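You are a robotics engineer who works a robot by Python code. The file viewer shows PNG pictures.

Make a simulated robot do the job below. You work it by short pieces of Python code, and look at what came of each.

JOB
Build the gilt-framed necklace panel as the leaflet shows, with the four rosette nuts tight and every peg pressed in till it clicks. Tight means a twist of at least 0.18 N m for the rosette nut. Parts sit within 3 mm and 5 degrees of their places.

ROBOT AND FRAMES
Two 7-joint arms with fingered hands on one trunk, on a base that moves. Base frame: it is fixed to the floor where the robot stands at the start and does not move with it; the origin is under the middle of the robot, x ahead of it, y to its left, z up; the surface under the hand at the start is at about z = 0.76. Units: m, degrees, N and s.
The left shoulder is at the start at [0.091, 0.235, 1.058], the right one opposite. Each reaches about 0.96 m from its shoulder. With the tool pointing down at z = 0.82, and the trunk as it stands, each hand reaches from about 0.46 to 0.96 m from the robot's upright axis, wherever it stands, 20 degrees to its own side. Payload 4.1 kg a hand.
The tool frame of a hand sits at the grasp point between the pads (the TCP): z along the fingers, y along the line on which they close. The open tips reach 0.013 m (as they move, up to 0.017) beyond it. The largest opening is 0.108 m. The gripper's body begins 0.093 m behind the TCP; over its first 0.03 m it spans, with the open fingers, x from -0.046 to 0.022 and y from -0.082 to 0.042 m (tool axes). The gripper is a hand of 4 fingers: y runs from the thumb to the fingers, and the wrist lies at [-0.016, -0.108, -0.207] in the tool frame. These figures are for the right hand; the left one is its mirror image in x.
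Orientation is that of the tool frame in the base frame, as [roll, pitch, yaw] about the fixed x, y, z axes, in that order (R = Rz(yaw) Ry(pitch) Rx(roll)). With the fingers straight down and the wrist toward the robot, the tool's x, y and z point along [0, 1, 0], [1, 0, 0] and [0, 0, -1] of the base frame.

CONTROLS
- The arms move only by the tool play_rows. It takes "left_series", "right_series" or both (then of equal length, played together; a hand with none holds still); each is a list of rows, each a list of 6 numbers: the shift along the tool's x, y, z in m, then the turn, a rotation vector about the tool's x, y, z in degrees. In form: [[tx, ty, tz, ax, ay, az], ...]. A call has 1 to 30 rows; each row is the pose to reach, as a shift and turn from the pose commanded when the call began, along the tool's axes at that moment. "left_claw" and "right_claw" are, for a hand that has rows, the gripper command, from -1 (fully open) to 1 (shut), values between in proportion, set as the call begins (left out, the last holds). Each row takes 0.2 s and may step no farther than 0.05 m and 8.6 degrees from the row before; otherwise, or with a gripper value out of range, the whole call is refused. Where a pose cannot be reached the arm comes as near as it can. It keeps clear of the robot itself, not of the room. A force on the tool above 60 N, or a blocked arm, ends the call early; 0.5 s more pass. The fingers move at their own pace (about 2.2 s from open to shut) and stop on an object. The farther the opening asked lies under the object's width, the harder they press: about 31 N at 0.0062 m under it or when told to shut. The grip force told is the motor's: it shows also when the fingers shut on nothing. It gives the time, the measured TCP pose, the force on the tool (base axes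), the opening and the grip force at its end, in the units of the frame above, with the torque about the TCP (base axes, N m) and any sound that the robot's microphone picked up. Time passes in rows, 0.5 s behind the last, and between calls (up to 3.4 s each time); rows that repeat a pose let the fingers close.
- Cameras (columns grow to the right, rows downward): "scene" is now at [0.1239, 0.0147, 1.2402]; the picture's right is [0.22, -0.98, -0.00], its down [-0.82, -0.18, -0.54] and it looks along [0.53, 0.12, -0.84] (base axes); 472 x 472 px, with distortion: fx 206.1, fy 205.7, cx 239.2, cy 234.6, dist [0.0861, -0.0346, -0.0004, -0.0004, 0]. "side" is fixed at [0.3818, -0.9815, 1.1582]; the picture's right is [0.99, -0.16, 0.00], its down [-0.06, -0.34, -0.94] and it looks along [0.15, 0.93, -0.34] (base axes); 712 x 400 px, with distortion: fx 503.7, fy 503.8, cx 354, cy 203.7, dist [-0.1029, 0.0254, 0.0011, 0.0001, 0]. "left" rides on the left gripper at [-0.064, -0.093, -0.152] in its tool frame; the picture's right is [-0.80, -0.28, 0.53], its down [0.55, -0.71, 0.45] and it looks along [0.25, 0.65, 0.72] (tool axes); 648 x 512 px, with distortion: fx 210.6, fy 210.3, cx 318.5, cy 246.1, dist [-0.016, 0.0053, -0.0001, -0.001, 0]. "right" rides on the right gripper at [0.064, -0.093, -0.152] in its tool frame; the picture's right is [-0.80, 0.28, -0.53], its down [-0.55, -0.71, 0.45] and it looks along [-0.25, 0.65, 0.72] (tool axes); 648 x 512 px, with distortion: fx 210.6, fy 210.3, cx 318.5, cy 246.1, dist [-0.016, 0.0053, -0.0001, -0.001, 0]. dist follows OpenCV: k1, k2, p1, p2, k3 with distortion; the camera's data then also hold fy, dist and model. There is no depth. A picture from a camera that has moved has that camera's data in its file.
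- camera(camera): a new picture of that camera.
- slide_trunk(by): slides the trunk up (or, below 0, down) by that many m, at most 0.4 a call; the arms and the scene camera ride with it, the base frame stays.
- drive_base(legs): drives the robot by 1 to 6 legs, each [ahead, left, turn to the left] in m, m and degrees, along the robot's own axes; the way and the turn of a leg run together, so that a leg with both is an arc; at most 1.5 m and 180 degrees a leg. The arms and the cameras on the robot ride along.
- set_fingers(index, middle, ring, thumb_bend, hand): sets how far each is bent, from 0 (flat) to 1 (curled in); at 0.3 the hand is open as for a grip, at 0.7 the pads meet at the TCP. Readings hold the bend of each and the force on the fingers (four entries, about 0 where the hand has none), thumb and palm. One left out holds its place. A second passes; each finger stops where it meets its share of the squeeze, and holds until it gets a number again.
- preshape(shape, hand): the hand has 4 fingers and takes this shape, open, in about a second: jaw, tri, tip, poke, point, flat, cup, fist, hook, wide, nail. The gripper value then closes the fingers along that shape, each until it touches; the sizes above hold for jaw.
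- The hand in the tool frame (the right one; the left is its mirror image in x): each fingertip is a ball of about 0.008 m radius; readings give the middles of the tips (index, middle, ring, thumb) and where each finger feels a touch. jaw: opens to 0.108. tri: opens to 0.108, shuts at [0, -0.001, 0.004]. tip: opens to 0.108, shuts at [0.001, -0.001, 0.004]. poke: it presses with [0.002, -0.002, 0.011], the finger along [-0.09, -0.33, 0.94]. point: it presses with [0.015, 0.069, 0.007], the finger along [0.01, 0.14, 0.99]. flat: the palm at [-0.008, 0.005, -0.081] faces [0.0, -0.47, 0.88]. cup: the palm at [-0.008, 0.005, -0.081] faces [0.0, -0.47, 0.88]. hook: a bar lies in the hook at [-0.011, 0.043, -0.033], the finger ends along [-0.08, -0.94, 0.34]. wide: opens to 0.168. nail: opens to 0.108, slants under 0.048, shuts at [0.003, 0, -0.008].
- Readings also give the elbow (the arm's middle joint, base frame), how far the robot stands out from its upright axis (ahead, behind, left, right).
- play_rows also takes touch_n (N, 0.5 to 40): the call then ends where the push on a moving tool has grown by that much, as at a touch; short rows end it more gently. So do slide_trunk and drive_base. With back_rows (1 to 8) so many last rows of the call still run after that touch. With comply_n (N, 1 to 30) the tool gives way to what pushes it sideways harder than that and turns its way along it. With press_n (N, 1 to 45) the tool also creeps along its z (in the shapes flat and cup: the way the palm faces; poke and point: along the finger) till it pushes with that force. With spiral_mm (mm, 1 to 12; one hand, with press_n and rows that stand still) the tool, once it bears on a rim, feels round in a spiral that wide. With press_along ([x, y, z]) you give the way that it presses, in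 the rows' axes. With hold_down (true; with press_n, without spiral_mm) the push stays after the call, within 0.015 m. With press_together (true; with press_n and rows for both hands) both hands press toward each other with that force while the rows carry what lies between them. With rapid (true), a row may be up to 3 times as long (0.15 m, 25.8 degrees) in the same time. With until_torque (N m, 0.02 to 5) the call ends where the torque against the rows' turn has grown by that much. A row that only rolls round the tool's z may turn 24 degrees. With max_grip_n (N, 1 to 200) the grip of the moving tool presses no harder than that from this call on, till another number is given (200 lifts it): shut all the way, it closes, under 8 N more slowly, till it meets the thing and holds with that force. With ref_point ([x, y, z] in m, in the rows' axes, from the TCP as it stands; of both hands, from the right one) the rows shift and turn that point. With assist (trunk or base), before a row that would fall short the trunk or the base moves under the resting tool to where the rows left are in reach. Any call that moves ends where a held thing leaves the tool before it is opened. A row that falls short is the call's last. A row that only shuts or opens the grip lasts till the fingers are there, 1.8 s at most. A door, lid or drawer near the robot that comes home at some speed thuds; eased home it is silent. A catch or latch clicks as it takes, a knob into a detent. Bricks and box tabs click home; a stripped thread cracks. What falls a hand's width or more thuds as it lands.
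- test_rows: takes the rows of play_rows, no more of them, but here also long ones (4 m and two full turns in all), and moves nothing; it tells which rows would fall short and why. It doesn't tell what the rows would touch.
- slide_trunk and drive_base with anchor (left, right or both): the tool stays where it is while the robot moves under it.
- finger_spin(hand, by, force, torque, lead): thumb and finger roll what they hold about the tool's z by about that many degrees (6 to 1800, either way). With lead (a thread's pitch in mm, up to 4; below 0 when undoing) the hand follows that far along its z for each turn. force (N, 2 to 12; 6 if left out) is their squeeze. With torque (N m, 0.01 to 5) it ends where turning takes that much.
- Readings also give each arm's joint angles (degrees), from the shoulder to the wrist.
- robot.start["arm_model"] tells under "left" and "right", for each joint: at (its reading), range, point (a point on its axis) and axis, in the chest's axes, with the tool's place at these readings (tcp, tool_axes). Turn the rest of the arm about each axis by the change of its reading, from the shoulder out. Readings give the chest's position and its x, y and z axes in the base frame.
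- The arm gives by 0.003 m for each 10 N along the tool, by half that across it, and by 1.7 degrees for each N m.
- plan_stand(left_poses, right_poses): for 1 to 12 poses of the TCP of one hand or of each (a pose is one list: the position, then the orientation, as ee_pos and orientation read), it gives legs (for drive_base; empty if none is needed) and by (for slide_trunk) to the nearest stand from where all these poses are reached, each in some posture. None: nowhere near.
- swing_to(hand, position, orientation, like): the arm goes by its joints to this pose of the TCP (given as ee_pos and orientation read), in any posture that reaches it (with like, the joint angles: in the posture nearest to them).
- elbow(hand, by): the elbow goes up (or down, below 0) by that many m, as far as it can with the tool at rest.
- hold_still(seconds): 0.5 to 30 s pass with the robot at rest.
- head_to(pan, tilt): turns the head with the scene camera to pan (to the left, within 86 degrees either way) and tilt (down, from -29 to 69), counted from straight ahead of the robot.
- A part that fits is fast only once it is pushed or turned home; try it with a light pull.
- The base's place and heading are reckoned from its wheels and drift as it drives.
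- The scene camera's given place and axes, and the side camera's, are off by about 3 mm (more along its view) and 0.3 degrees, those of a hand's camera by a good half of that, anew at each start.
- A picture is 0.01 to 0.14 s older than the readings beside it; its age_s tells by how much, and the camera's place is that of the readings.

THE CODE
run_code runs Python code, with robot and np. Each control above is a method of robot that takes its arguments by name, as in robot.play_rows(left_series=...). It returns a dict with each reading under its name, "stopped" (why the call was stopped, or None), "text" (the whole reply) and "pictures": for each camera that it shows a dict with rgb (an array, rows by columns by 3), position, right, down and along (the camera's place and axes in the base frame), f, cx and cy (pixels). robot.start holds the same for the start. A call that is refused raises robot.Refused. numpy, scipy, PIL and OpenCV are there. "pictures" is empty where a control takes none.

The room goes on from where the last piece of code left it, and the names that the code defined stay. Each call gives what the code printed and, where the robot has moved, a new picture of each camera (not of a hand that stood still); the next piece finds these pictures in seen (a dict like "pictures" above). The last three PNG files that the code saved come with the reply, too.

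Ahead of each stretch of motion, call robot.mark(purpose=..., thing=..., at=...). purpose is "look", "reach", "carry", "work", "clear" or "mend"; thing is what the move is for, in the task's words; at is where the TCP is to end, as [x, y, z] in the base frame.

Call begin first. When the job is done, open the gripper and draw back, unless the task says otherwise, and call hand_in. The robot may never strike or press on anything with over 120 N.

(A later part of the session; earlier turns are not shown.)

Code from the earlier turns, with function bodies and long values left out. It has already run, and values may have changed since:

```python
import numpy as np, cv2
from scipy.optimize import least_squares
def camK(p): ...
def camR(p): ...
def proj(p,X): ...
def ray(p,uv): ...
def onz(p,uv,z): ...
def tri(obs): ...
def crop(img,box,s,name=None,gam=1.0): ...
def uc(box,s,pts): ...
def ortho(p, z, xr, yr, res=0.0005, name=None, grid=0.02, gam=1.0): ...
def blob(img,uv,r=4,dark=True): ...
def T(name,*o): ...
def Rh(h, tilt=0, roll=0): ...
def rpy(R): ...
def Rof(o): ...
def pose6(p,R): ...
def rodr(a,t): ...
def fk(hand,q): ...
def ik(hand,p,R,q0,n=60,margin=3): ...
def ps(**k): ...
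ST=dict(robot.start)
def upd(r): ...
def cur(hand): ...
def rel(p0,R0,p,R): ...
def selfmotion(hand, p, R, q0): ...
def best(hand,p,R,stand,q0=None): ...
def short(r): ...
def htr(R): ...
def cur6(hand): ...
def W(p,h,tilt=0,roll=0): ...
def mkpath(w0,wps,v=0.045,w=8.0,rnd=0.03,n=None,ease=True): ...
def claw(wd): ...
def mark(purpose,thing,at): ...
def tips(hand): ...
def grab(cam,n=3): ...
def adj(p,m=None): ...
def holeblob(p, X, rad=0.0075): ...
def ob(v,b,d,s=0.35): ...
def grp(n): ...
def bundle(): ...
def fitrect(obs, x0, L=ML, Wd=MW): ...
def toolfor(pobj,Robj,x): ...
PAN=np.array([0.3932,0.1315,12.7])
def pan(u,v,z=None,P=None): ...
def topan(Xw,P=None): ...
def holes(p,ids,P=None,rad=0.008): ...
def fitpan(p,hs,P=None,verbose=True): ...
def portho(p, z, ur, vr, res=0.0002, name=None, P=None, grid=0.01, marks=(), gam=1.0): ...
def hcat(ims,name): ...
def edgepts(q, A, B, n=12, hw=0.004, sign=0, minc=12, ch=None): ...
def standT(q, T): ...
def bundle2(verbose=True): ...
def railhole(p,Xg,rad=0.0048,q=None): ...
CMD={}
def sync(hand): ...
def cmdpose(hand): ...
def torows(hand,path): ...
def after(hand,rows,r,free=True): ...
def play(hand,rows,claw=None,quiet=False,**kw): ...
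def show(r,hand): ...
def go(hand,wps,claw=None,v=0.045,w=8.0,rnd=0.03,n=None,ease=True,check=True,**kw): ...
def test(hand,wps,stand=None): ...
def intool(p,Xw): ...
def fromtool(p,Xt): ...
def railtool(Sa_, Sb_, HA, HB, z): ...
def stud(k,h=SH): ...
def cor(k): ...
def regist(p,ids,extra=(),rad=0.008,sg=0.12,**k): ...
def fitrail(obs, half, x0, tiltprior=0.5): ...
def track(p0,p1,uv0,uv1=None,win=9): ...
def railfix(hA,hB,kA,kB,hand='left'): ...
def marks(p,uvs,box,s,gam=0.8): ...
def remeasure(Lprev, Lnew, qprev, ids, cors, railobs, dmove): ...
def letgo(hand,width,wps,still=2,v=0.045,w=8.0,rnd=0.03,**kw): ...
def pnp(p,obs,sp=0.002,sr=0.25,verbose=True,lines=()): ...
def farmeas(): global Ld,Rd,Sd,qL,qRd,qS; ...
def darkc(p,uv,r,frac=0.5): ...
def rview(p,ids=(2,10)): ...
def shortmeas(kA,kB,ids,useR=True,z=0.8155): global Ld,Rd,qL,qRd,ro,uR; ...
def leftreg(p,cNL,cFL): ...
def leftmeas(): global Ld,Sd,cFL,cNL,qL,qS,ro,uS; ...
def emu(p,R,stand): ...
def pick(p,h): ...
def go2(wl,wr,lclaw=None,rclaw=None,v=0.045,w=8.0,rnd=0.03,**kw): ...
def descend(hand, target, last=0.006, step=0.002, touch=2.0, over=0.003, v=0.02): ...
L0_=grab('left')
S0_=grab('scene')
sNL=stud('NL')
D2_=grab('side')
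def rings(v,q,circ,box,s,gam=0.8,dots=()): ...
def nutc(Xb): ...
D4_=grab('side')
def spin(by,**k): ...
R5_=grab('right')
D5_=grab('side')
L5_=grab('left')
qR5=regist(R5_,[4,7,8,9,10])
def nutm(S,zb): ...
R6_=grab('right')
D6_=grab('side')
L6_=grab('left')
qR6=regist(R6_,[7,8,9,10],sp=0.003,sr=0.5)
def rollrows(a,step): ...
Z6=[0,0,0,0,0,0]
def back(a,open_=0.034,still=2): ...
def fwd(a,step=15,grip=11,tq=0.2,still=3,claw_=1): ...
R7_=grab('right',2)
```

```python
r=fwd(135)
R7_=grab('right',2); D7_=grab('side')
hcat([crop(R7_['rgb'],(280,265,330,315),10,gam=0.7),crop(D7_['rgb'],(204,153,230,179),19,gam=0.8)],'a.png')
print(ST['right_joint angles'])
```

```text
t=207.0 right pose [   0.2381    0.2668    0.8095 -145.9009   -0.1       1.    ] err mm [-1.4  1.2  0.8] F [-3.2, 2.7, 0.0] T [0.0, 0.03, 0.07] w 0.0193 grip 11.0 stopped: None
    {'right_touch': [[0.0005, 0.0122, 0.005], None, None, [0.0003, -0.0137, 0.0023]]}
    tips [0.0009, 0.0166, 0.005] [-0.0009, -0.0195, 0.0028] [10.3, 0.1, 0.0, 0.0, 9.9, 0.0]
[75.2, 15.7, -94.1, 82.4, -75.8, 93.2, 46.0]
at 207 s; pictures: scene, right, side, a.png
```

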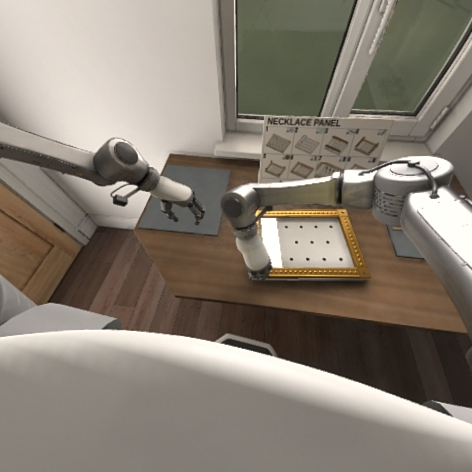

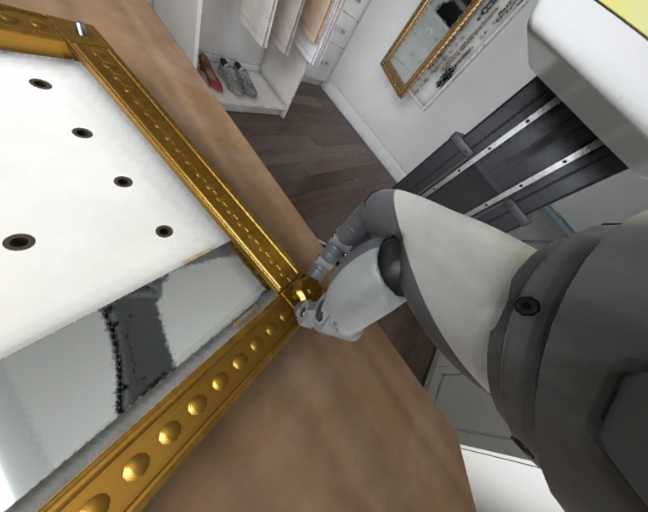

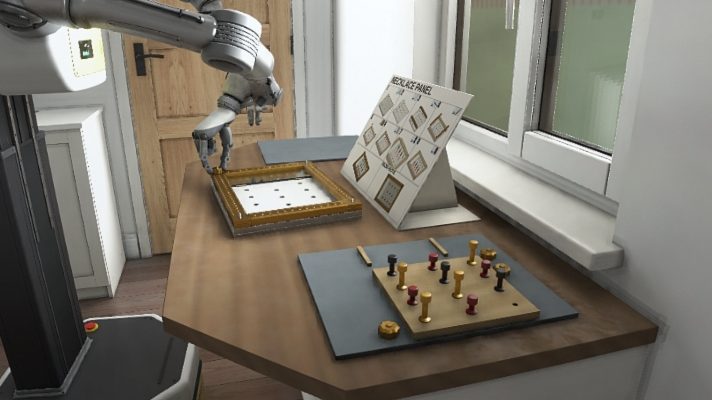

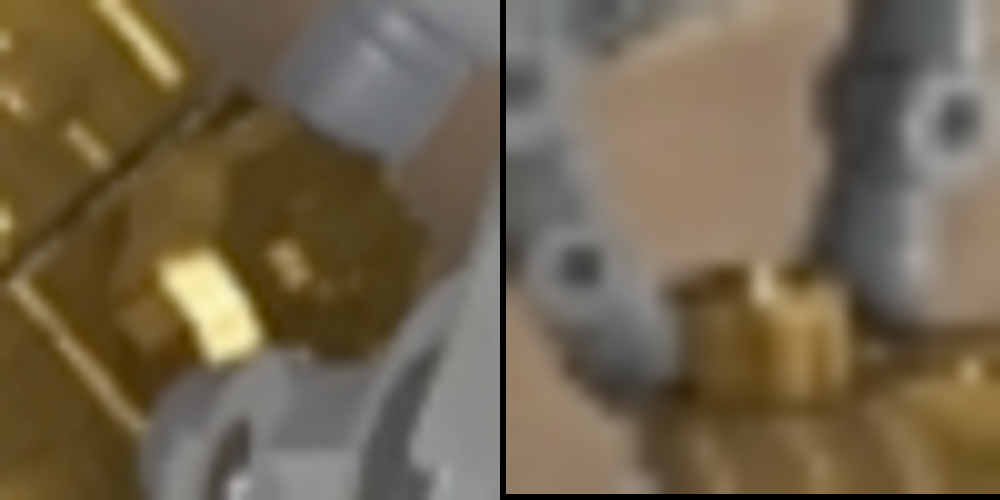

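```python
def back(a,to=None,open_=0.035,still=2,flat=True):
    c=CMD['right']; w0=c.copy()
    if to is not None: w0[:3]=to
    if flat: w0[4:]=0
    n=int(np.ceil(abs(a)/23))
    path=[w0]*still+[w0+[0,0,0,a*(i+1)/n,0,0] for i in range(n)]
    return play('right',torows('right',path),claw(open_))
ctr=np.array([0.2388,0.2664,0.8085])
for k in range(3):
    back(135,ctr)
    r=fwd(135)
    if r['stopped']: break
R7_=grab('right',2); D7_=grab('side')
hcat([crop(R7_['rgb'],(280,265,330,315),10,gam=0.7),crop(D7_['rgb'],(204,153,230,179),19,gam=0.8)],'a.png')
print(ST['right_joint angles'])
```

```text
t=209.1 right pose [  0.2379   0.2652   0.8096 -10.5995  -0.2     -0.3   ] err mm [-0.9 -1.2  1.1] F [0.2, -4.5, 0.9] T [-0.07, -0.04, -0.12] w 0.0361 grip 0.0 stopped: None
    {'right_touch': [[0.0037, 0.0267, 0.005], None, None, None]}
t=213.9 right pose [   0.2377    0.2656    0.8096 -146.1003   -0.1       0.3   ] err mm [-1.1 -0.8  1.1] F [-5.9, -2.6, 0.9] T [0.0, 0.01, 0.0] w 0.0002 grip 11.5 stopped: None
    tips [0.002, 0.0052, 0.0047] [0.0011, -0.0062, 0.0035] [0.0, 0.0, 0.1, 0.0, 0.0, 0.1]
t=217.2 right pose [  0.2398   0.2669   0.8103 -10.3999  -0.1     -0.1   ] err mm [1.  0.5 1.8] F [-1.2, -0.8, -0.6] T [0.0, -0.01, -0.01] w 0.0356 grip 0.1 stopped: None
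t=221.4 right pose [   0.2392    0.2675    0.8084 -145.8       0.        0.4   ] err mm [ 0.4  1.1 -0.1] F [-0.4, -0.9, 0.8] T [0.01, 0.0, 0.02] w 0.0 grip 11.2 stopped: None
    tips [0.0028, 0.0026, 0.0038] [0.0006, -0.0091, 0.0034] [0.0, 0.0, 0.0, 0.0, 0.1, 0.0]
t=224.6 right pose [  0.2387   0.2675   0.809  -10.3      0.       0.    ] err mm [-0.1  1.1  0.5] F [0.5, 0.0, -0.1] T [-0.02, 0.01, 0.01] w 0.0346 grip 0.0 stopped: None
t=228.8 right pose [   0.2384    0.269     0.8096 -145.8992    0.3       0.3   ] err mm [-0.4  2.6  1.1] F [-0.3, 0.3, -0.2] T [0.01, 0.03, -0.02] w 0.0 grip 11.1 stopped: None
    tips [0.0017, 0.0024, 0.0046] [0.0005, -0.0081, 0.0025] [0.0, 0.0, 0.0, 0.0, 0.0, 0.1]
[74.1, 16.1, -92.7, 82.7, -76.8, 93.7, 45.7]
at 229 s; pictures: scene, right, side, a.png
```

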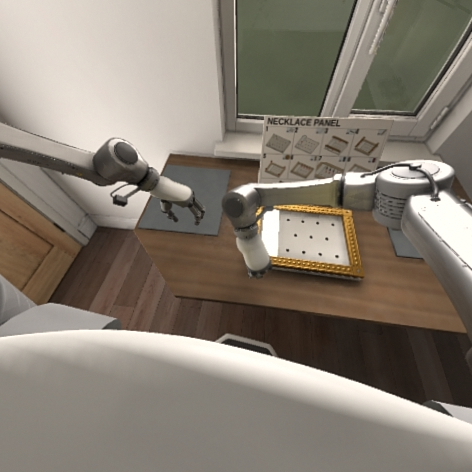

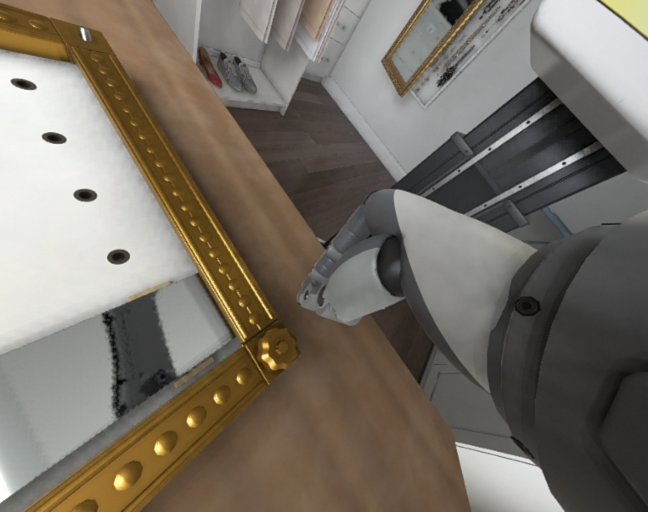

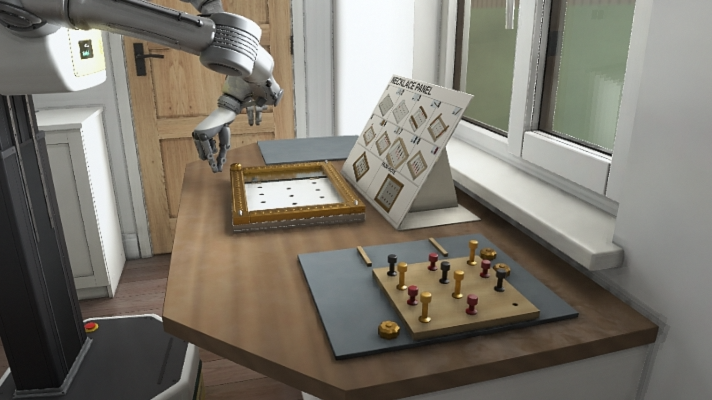

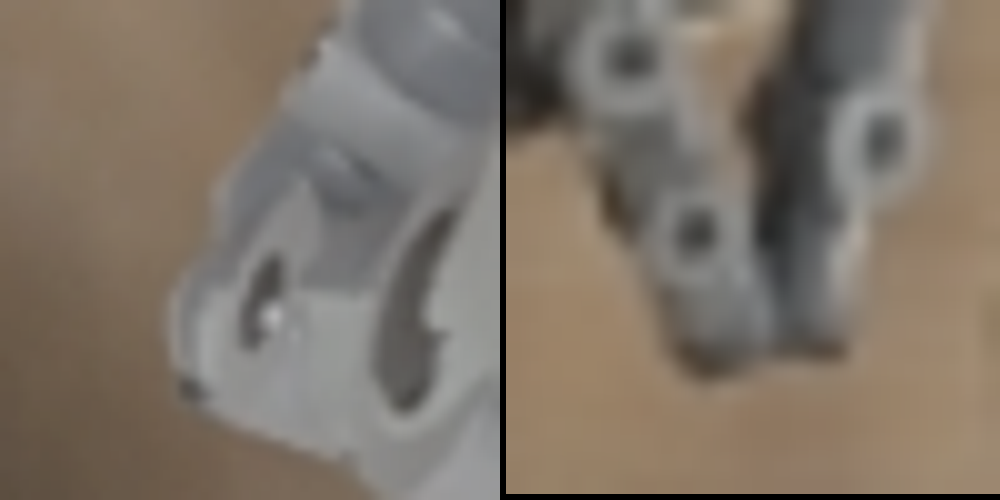

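```python
L8_=grab('left'); S8_=grab('scene'); R8_=grab('right'); D8_=grab('side')
im1=ortho(adj(S8_),0.79,(0.2,0.7),(-0.15,0.42),0.0007,grid=0.05)
im2=ortho(adj(L8_),0.7796,(0.2,0.7),(-0.15,0.42),0.0007,grid=0.05)
hcat([im1,im2],'a.png')
crop(R8_['rgb'],(0,0,400,512),2,'b.png',gam=0.75)
crop(D8_['rgb'],(190,130,420,250),6,'c.png',gam=0.8)
```

```text
at 229 s; pictures: a.png, b.png, c.png
```

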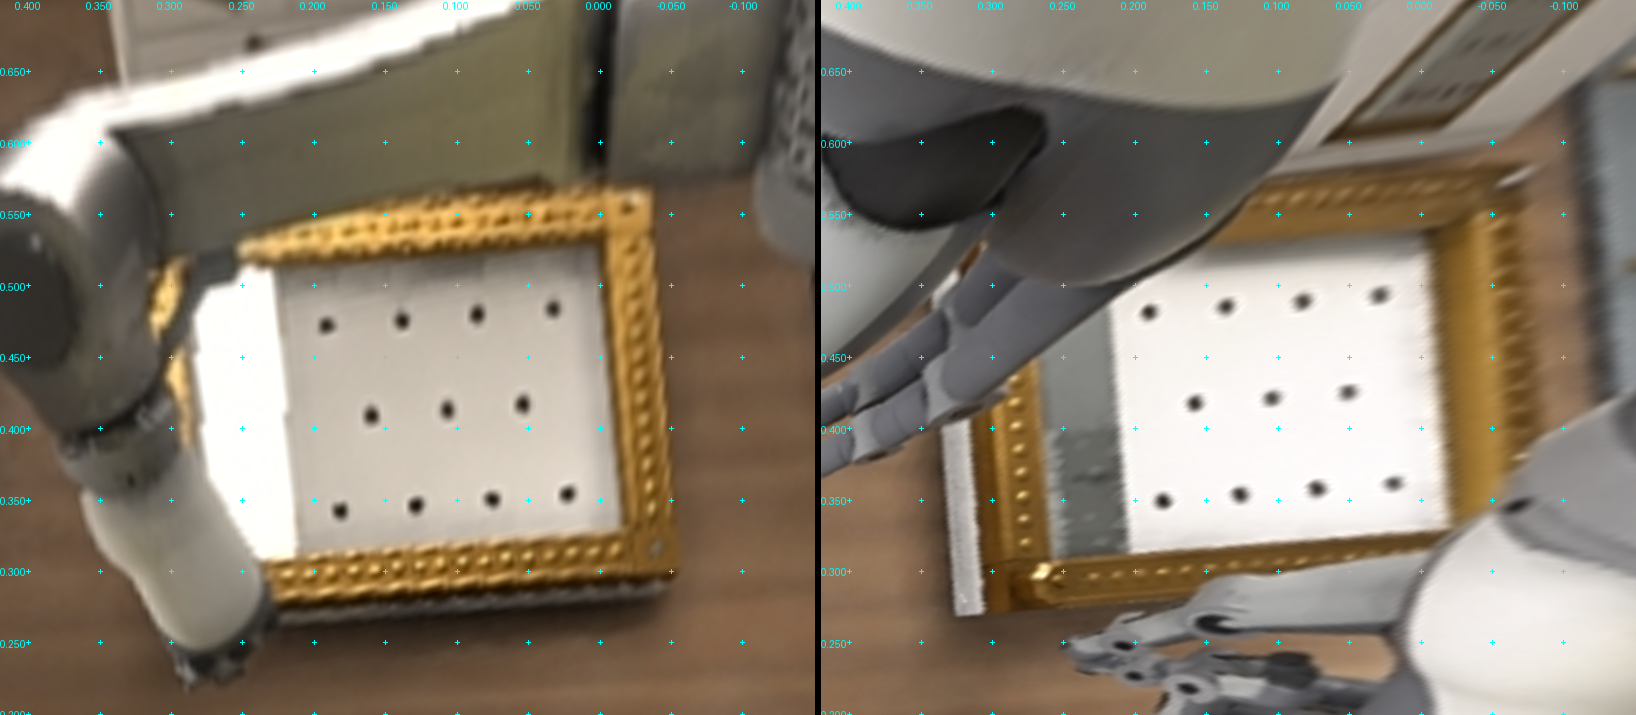

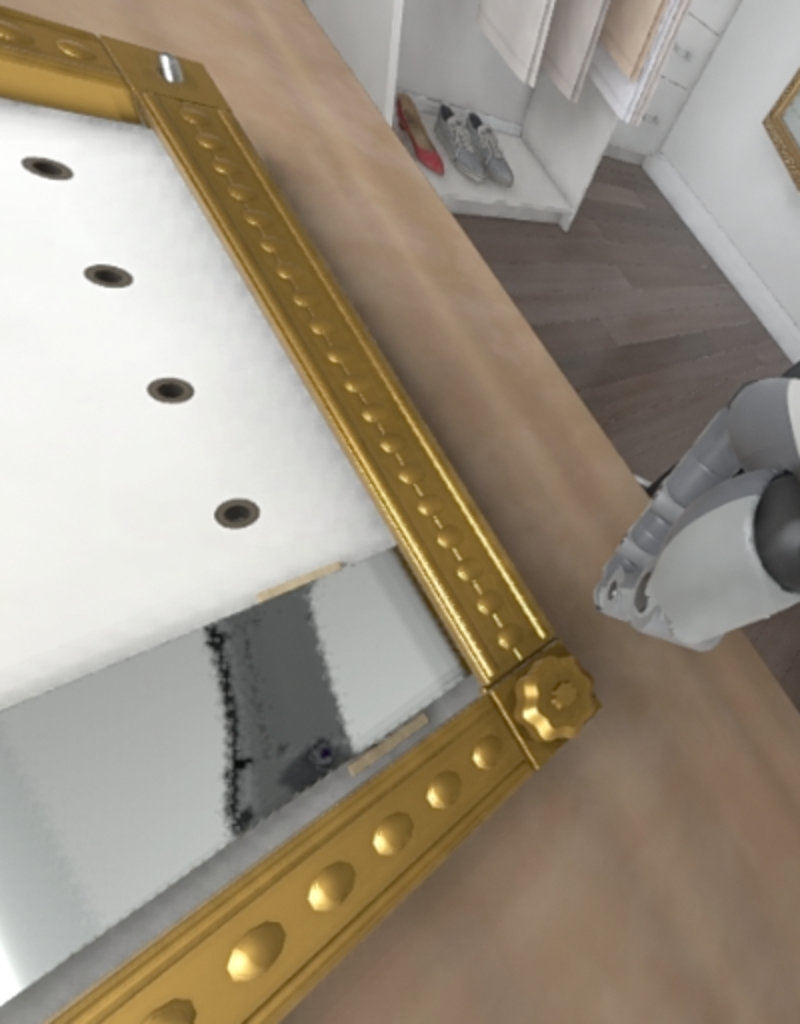

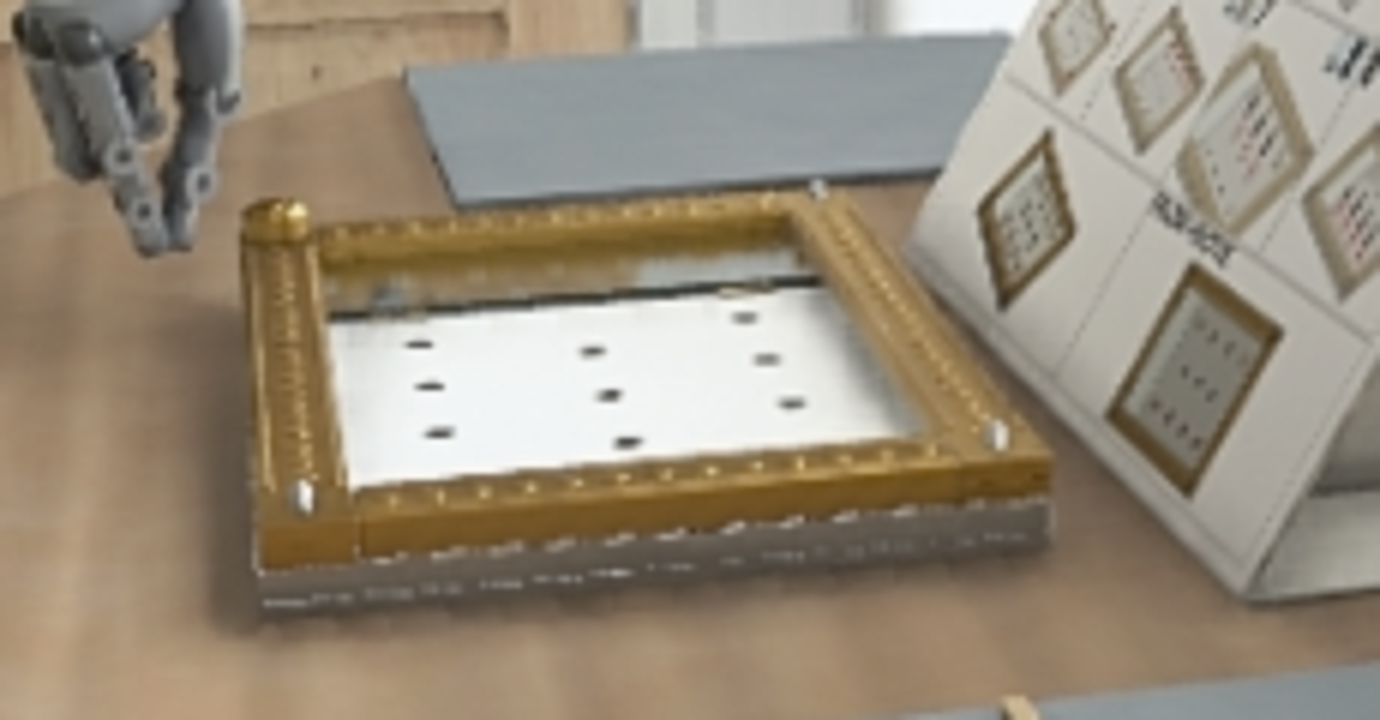

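```python
PAN0=PAN.copy(); PAN[:]=[0.418,0.137,4.2]
for it in range(2):
    Ps=fitpan(S8_,holes(S8_,range(11))); PAN[:]=Ps
Pl=fitpan(L8_,holes(L8_,range(11))); Pr=fitpan(R8_,holes(R8_,[7,8,9,10])); Pd=fitpan(D8_,holes(D8_,[0,1,2,4,5,6,7,8,9]))
print('scene before',fitpan(S0_,holes(S0_,range(11),P=PAN0),P=PAN0,verbose=False))
PAN[:]=Pr; print(stud('NL'))
qR8=regist(R8_,[7,8,9,10]); qD8=regist(D8_,[0,1,2,4,5,6,7,8,9],sp=0.004,sr=0.5)
S=stud('NL')
hcat([crop(R8_['rgb'],(245,320,305,380),12,gam=0.6),rings(R8_,qR8,nutm(S,0.7957),(245,320,305,380),12,gam=0.6)],'a.png')
hcat([crop(D8_['rgb'],(195,150,250,180),14,gam=0.8),crop(D8_['rgb'],(370,312,410,346),14,gam=0.8)],'b.png')
```

```text
scene [0.4181 0.1379 4.3672] [0, 1, 2, 3, 4, 5, 6, 7, 8, 9, 10] res mm [-0.45  0.1  -0.13 -0.1  -0.41 -0.31 -0.31 -0.17 -0.01 -0.    0.04  0.33  0.14  0.04  0.16 -0.16  0.4  -0.15  0.17  0.33  0.4   0.1 ]
scene [0.4181 0.1379 4.3675] [0, 1, 2, 3, 4, 5, 6, 7, 8, 9, 10] res mm [-0.45  0.1  -0.13 -0.1  -0.41 -0.31 -0.31 -0.17 -0.01 -0.    0.04  0.33  0.14  0.04  0.16 -0.16  0.4  -0.15  0.17  0.33  0.41  0.1 ]
left [0.4192 0.1381 4.2627] [0, 1, 2, 3, 4, 5, 6, 7, 8, 9, 10] res mm [-0.19  0.03 -0.25 -0.13  0.22 -0.22 -0.17  0.06 -0.29  0.28  0.29  0.4   0.09 -0.2   0.5  -0.06 -0.08  0.04 -0.24 -0.03  0.14 -0.18]
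right [0.4172 0.1375 4.3363] [7, 8, 9] res mm [ 0.02 -0.15 -0.02 -0.    0.    0.16]
side [0.4148 0.1433 4.5846] [0, 1, 2, 4, 5, 6, 7, 8, 9] res mm [-0.66 -1.41 -0.15  0.19 -0.15  0.07 -0.24 -0.13 -0.17  0.62  0.24  0.82  0.58  0.15  0.11 -0.23  0.44 -0.09]
scene before [ 0.3918  0.1329 12.7475]
[0.2854 0.2926 0.8035]
right pnp shift mm [ 0.01 -0.39 -0.49] rot [ 0.  0. -0.] res px [-0.02  0.    0.05 -0.01 -0.02  0.01] lines/sig []
  holes [7, 8, 9]
side pnp shift mm [ 0.92 -0.4  -0.26] rot [-0.07  0.06 -0.11] res px [-0.04  0.1   0.07 -0.05  0.04  0.03 -0.07 -0.01 -0.1  -0.06  0.03 -0.04  0.18 -0.08 -0.08  0.04  0.02  0.08] lines/sig []
  holes [0, 1, 2, 4, 5, 6, 7, 8, 9]
at 229 s; pictures: a.png, b.png
```

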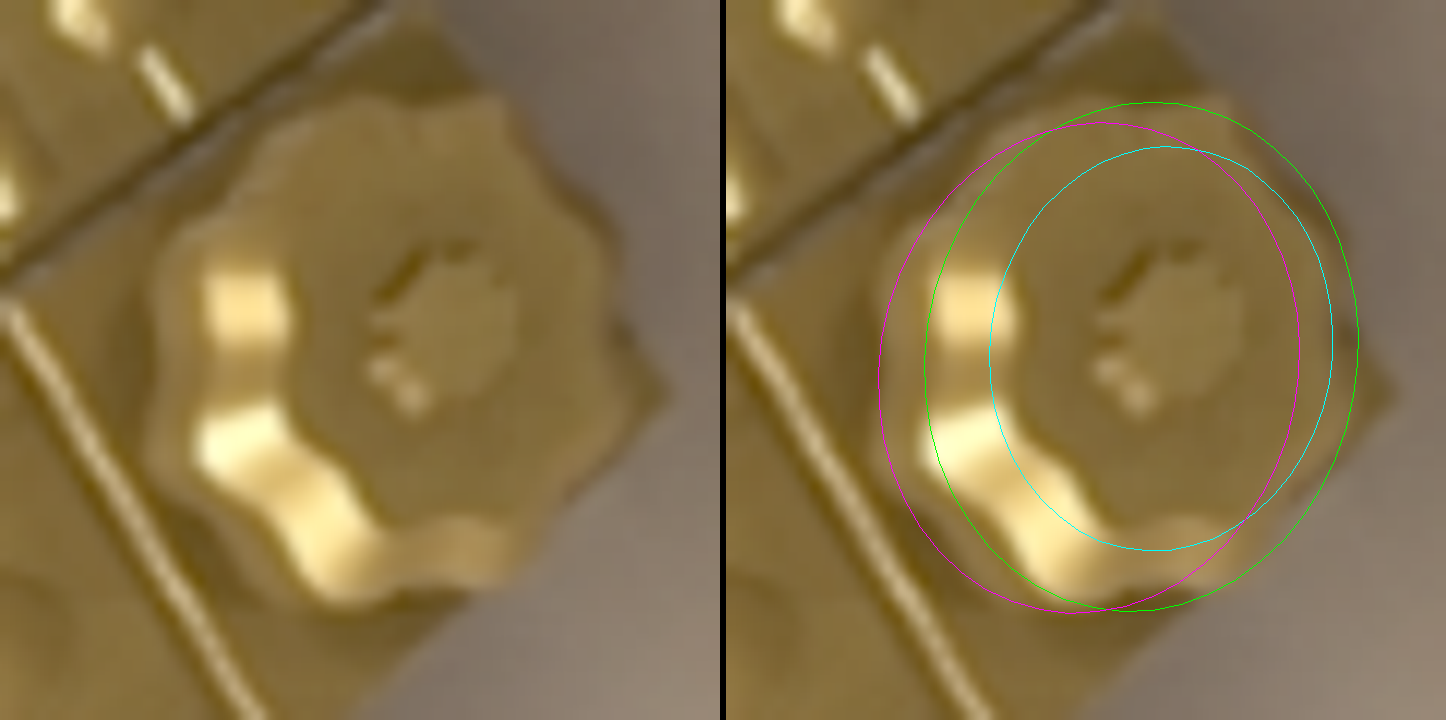

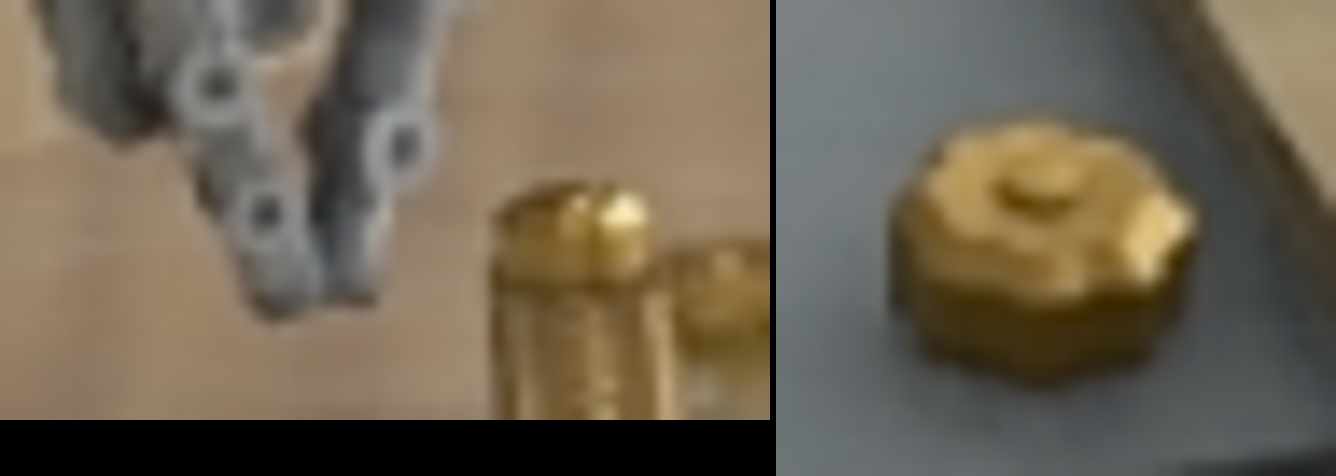

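```python
PAN[:]=[0.4178,0.1377,4.35]; qR8=regist(R8_,[7,8,9,10])
bx=(245,320)
Xb=onz(qR8,uc(bx,12,(452,322)),0.7957+0.0135); print('boss',Xb,'stud',stud('NL'))
Ls=np.array([onz(qR8,uc(bx,12,p),0.7957+0.009) for p in [(335,600),(198,455),(500,100),(620,245),(630,435),(505,580)]])
s=least_squares(lambda x:np.hypot(*(Ls[:,:2]-x[:2]).T)-x[2],[Xb[0],Xb[1],0.015]); print(s.x)
an=np.degrees(np.arctan2(*(Ls[:,:2]-s.x[:2]).T[::-1])); print(an, an%45)
print(ST['right_joint angles'],CMD['right'])
```

```text
right pnp shift mm [ 0.48 -0.25 -0.48] rot [ 0.01 -0.02  0.01] res px [-0.03  0.    0.05 -0.01 -0.02  0.01] lines/sig []
  holes [7, 8, 9]
boss [0.2858 0.2918 0.8092] stud [0.286  0.2927 0.8035]
[0.286  0.2922 0.0145]
[  37.9437   -8.5007 -141.4505  169.0705  125.3466   80.8762] [37.9437 36.4993 38.5495 34.0705 35.3466 35.8762]
[74.1, 16.1, -92.7, 82.7, -76.8, 93.7, 45.7] [   0.2388    0.2664    0.8085 -145.6006    0.        0.    ]
at 229 s; pictures: none, as the robot has not moved
```

```python
N=np.array([0.286,0.2922,0.8105])
mark('mend','panel',N)
c=CMD['right'].copy()
p=[W([c[0],c[1],0.820],c[3]+4),W([c[0]+0.012,c[1]+0.006,0.829],c[3]+12),W([N[0]-0.012,N[1]-0.006,0.829],c[3]+20),W([N[0],N[1],0.826],c[3]+28)]
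h0=p[-1][3]; h1=14-8
p+=[W([N[0],N[1],0.826],h0+(h1-h0)*(i+1)/6) for i in range(6)]+[W([N[0],N[1],0.820],14)]
rows=torows('right',p); print(robot.test_rows(right_series=rows)['text'][:200])
r=play('right',rows,claw(0.040))
R9_=grab('right'); D9_=grab('side')
hcat([crop(R9_['rgb'],(265,255,345,335),9,gam=0.7),crop(D9_['rgb'],(220,145,256,181),20,gam=0.8)],'a.png')
print(ST['right_fingertips'])
```

```text
every row is in reach
right fingertips at the last pose, as now bent (base frame): [[0.289, 0.296, 0.817], [0.285, 0.284, 0.884], [0.288, 0.266, 0.892], [0.278, 0.293, 0.818]]
t=231.5 right pose [ 0.2868  0.2923  0.8207 14.3998 -0.2     0.1   ] err mm [0.8 0.1 0.7] F [-0.2, -0.3, 0.4] T [-0.01, -0.02, 0.0] w 0.0382 grip 0.0 stopped: None
[[-0.0005, 0.0263, 0.0056], [-0.0084, -0.0044, -0.0514], [-0.0271, -0.0069, -0.0605], [-0.002, -0.0274, 0.0026]]
at 232 s; pictures: scene, right, side, a.png
```

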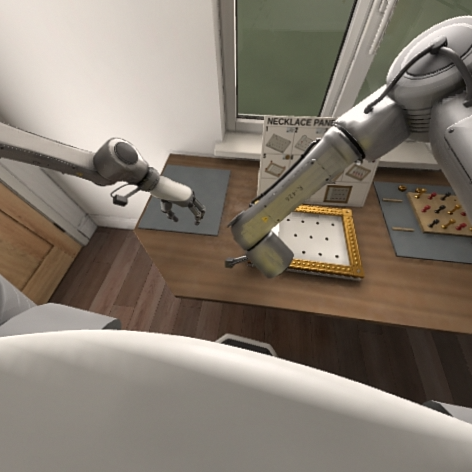

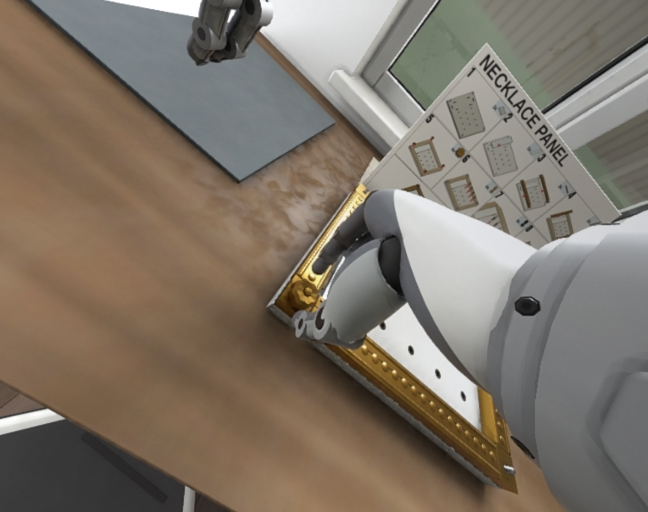

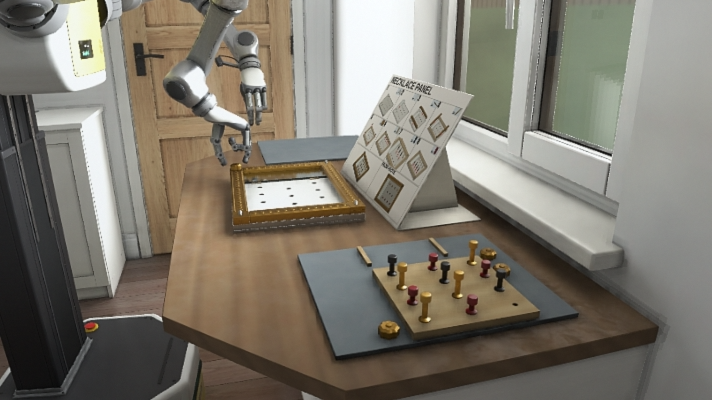

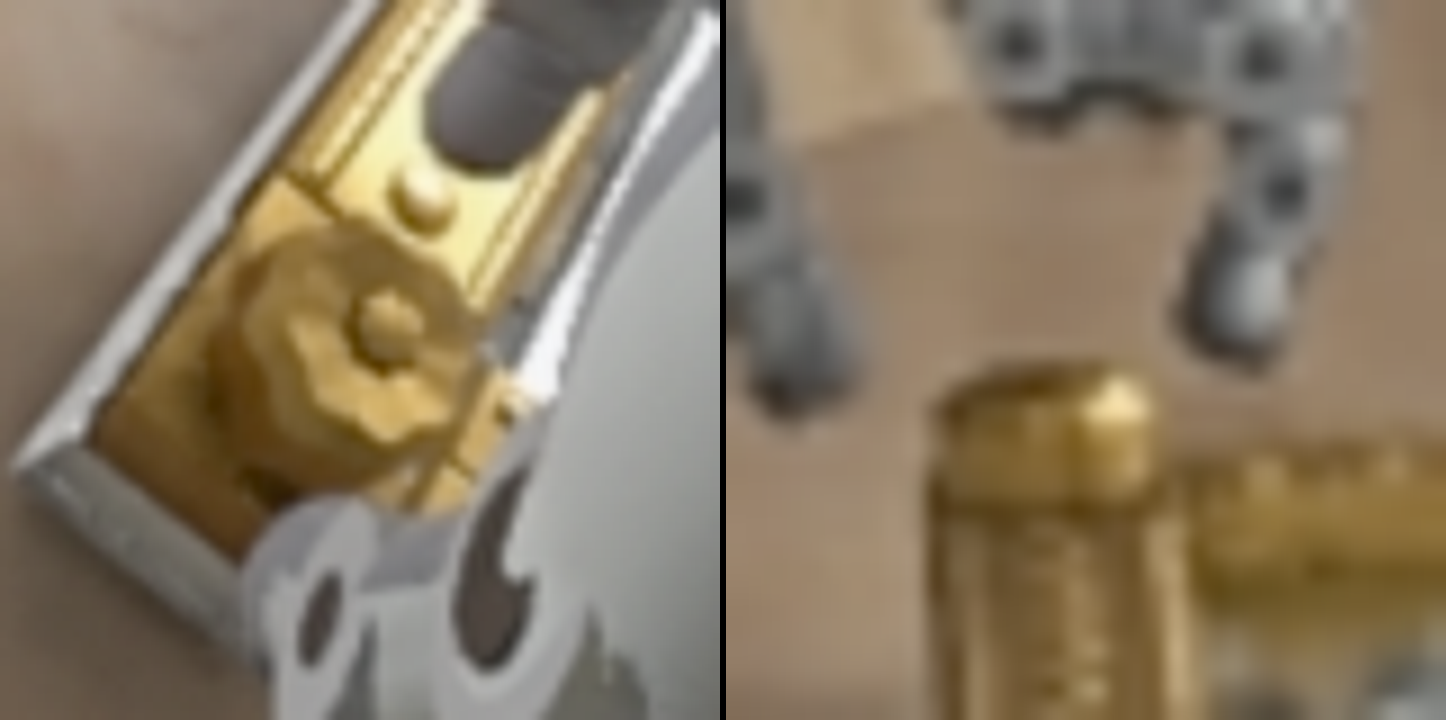

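```python
qR9=regist(R9_,[8,9,10]); uvb=uc((265,255),9,(388,320))
print(np.round(intool(R9_,onz(adj(R9_),uvb,0.8095))*1e3,2), np.round(onz(qR9,uvb,0.8092),4))
qD9=regist(D9_,[0,1,2,4,5,6,7,8,9],sp=0.004,sr=0.5)
tp=tips('right')
marks(D9_,[proj(qD9,tp[0]),proj(qD9,tp[3]),proj(qD9,stud('NL',0.029))],(210,140,266,181),20).save('a.png')
```

```text
right pnp shift mm [-0.76 -1.63 -0.65] rot [ 0.04  0.07 -0.04] res px [ 0.02  0.01 -0.01  0.01 -0.01 -0.02] lines/sig []
  holes [8, 9, 10]
[ 0.24  3.23 11.21] [0.2886 0.2919 0.8092]
side pnp shift mm [ 1.51 -0.23 -0.3 ] rot [-0.07  0.05 -0.1 ] res px [-0.05  0.11  0.06 -0.04  0.04  0.03 -0.08 -0.01 -0.1  -0.06  0.04 -0.04  0.17 -0.08 -0.07  0.04  0.03  0.08] lines/sig []
  holes [0, 1, 2, 4, 5, 6, 7, 8, 9]
at 232 s; pictures: a.png
```

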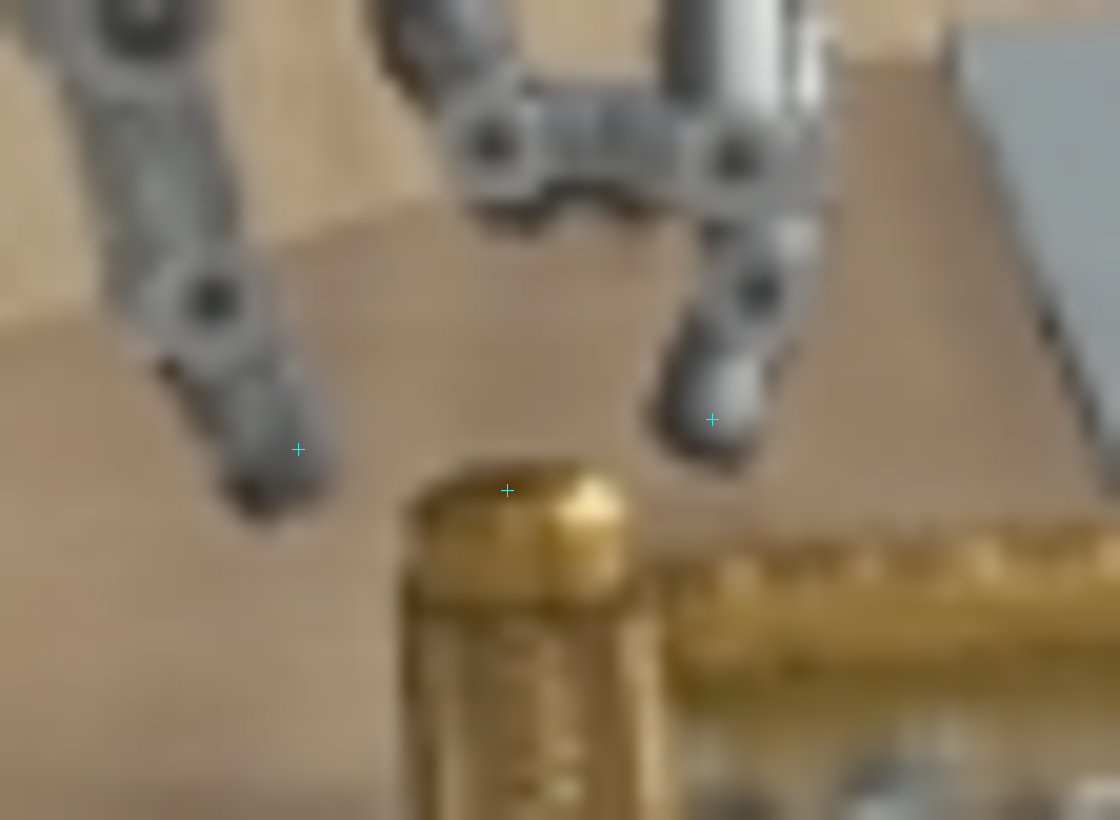

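```python
c=CMD['right'].copy(); c[:2]+=[0.0012,0.0009]
p=[W([c[0],c[1],0.8145],14),W([c[0],c[1],0.8103],14)]
r=play('right',torows('right',p))
ok=abs(ST['right_contact_force'][2])<2.5
if ok:
    r=play('right',[Z6]*3,1,max_grip_n=10); print(ST['right_fingertips'],ST['right_finger forces'])
R9_=grab('right'); D9_=grab('side')
hcat([crop(R9_['rgb'],(265,255,345,335),9,gam=0.7),crop(D9_['rgb'],(220,145,256,181),20,gam=0.8)],'a.png')
```

```text
t=232.3 right pose [ 0.2865  0.2945  0.8109 13.8    -0.1    -0.    ] err mm [-0.7  1.4  0.6] F [-0.4, 0.2, 0.4] T [-0.04, 0.04, 0.0] w 0.0382 grip 0.0 stopped: None
t=234.2 right pose [ 0.2889  0.2944  0.8113 13.8    -0.2     0.    ] err mm [1.7 1.3 1. ] F [1.9, 0.5, -0.5] T [0.0, -0.04, 0.0] w 0.0184 grip 10.1 stopped: None
    {'right_mean force': [0.77, -0.18, 0.31], 'right_touch': [[-0.0009, 0.0115, 0.0049], None, None, [-0.001, -0.0136, 0.0038]]}
[[0.0007, 0.0165, 0.0056], [-0.0097, -0.0041, -0.0599], [-0.0271, -0.0071, -0.0676], [-0.0011, -0.0202, 0.0035]] [10.4, 0.0, 0.1, 0.1, 8.7, 0.0]
at 234 s; pictures: scene, right, side, a.png
```

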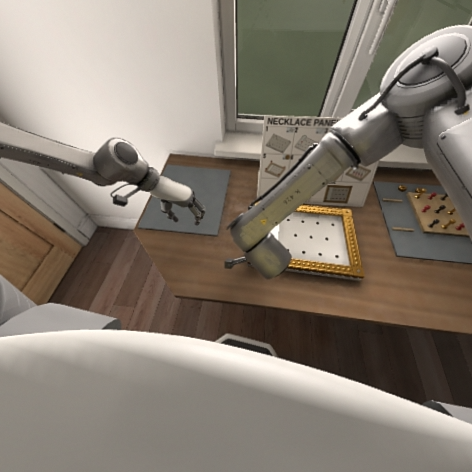

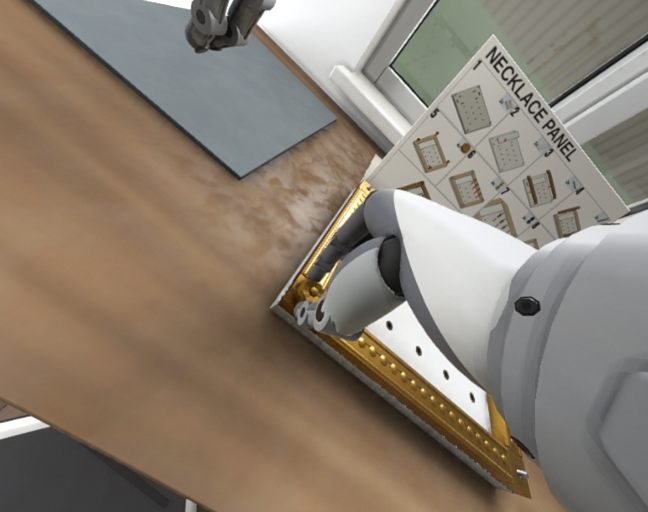

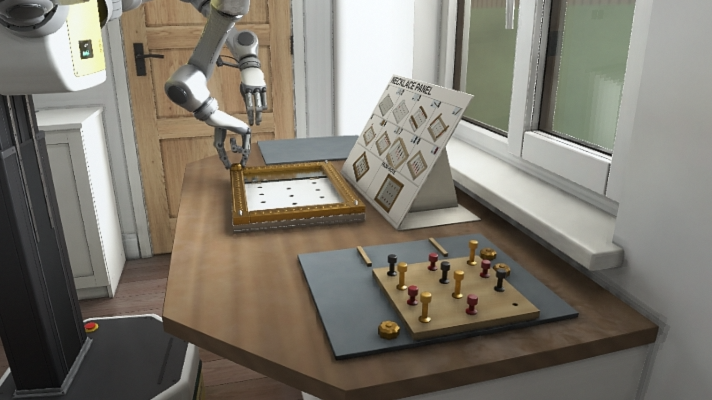

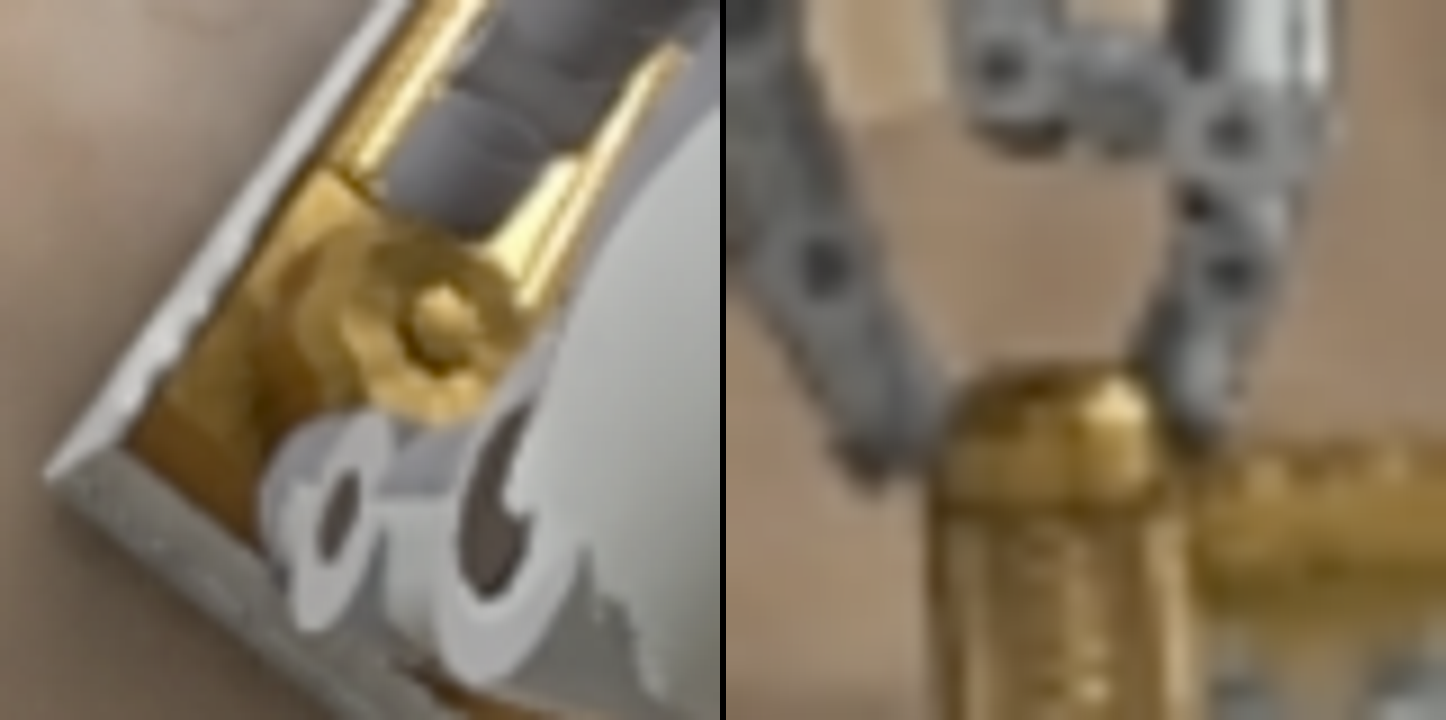

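```python
c=CMD['right'].copy(); c[:2]+=[0.0007,0.0002]
t=c+[-0.048,-0.0245,-0.0004,0,0,0]
mark('mend','panel',t)
r=go('right',[t],v=0.009)
print(ST['right_fingertips'],ST['right_finger forces'])
R9_=grab('right'); D9_=grab('side'); L9_=grab('left')
PAN[:]=PAN0
for it in range(2): PAN[:]=fitpan(L9_,holes(L9_,range(11)))
uv=proj(adj(D9_),stud('NL')); b=(int(uv[0])-18,int(uv[1])-20,int(uv[0])+18,int(uv[1])+16)
hcat([crop(R9_['rgb'],(265,255,345,335),9,gam=0.7),crop(D9_['rgb'],b,20,gam=0.8)],'a.png')
```

```text
t=236.3 right pose [ 0.2437  0.2712  0.8119 13.9    -0.6    -0.    ] err mm [3.8 2.4 2. ] F [9.1, 1.0, 0.8] T [0.0, -0.06, 0.03] w 0.0185 grip 9.9 stopped: None
    {'right_touch': [[-0.0007, 0.0152, 0.0056], None, None, [0.0002, -0.0112, 0.0031]]}
[[0.0003, 0.0197, 0.0056], [-0.0097, -0.0016, -0.0637], [-0.0271, -0.0048, -0.0717], [0.0005, -0.0171, 0.0039]] [13.4, 0.0, 0.0, 0.1, 4.8, 0.1]
left [ 0.3971  0.1307 11.5838] [0, 1, 2, 3, 4, 5, 6, 7, 8, 9, 10] res mm [-0.02 -0.02 -0.27 -0.08 -0.42  0.59 -0.51 -0.05  0.29 -0.22  0.    0.17 -0.4   0.15  0.44 -0.64  0.81 -0.41 -0.17  0.36  0.25  0.16]
left [ 0.3971  0.1307 11.5837] [0, 1, 2, 3, 4, 5, 6, 7, 8, 9, 10] res mm [-0.02 -0.02 -0.27 -0.08 -0.42  0.59 -0.51 -0.05  0.3  -0.22  0.    0.17 -0.4   0.15  0.44 -0.64  0.8  -0.41 -0.17  0.36  0.25  0.16]
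at 236 s; pictures: scene, right, side, a.png
```

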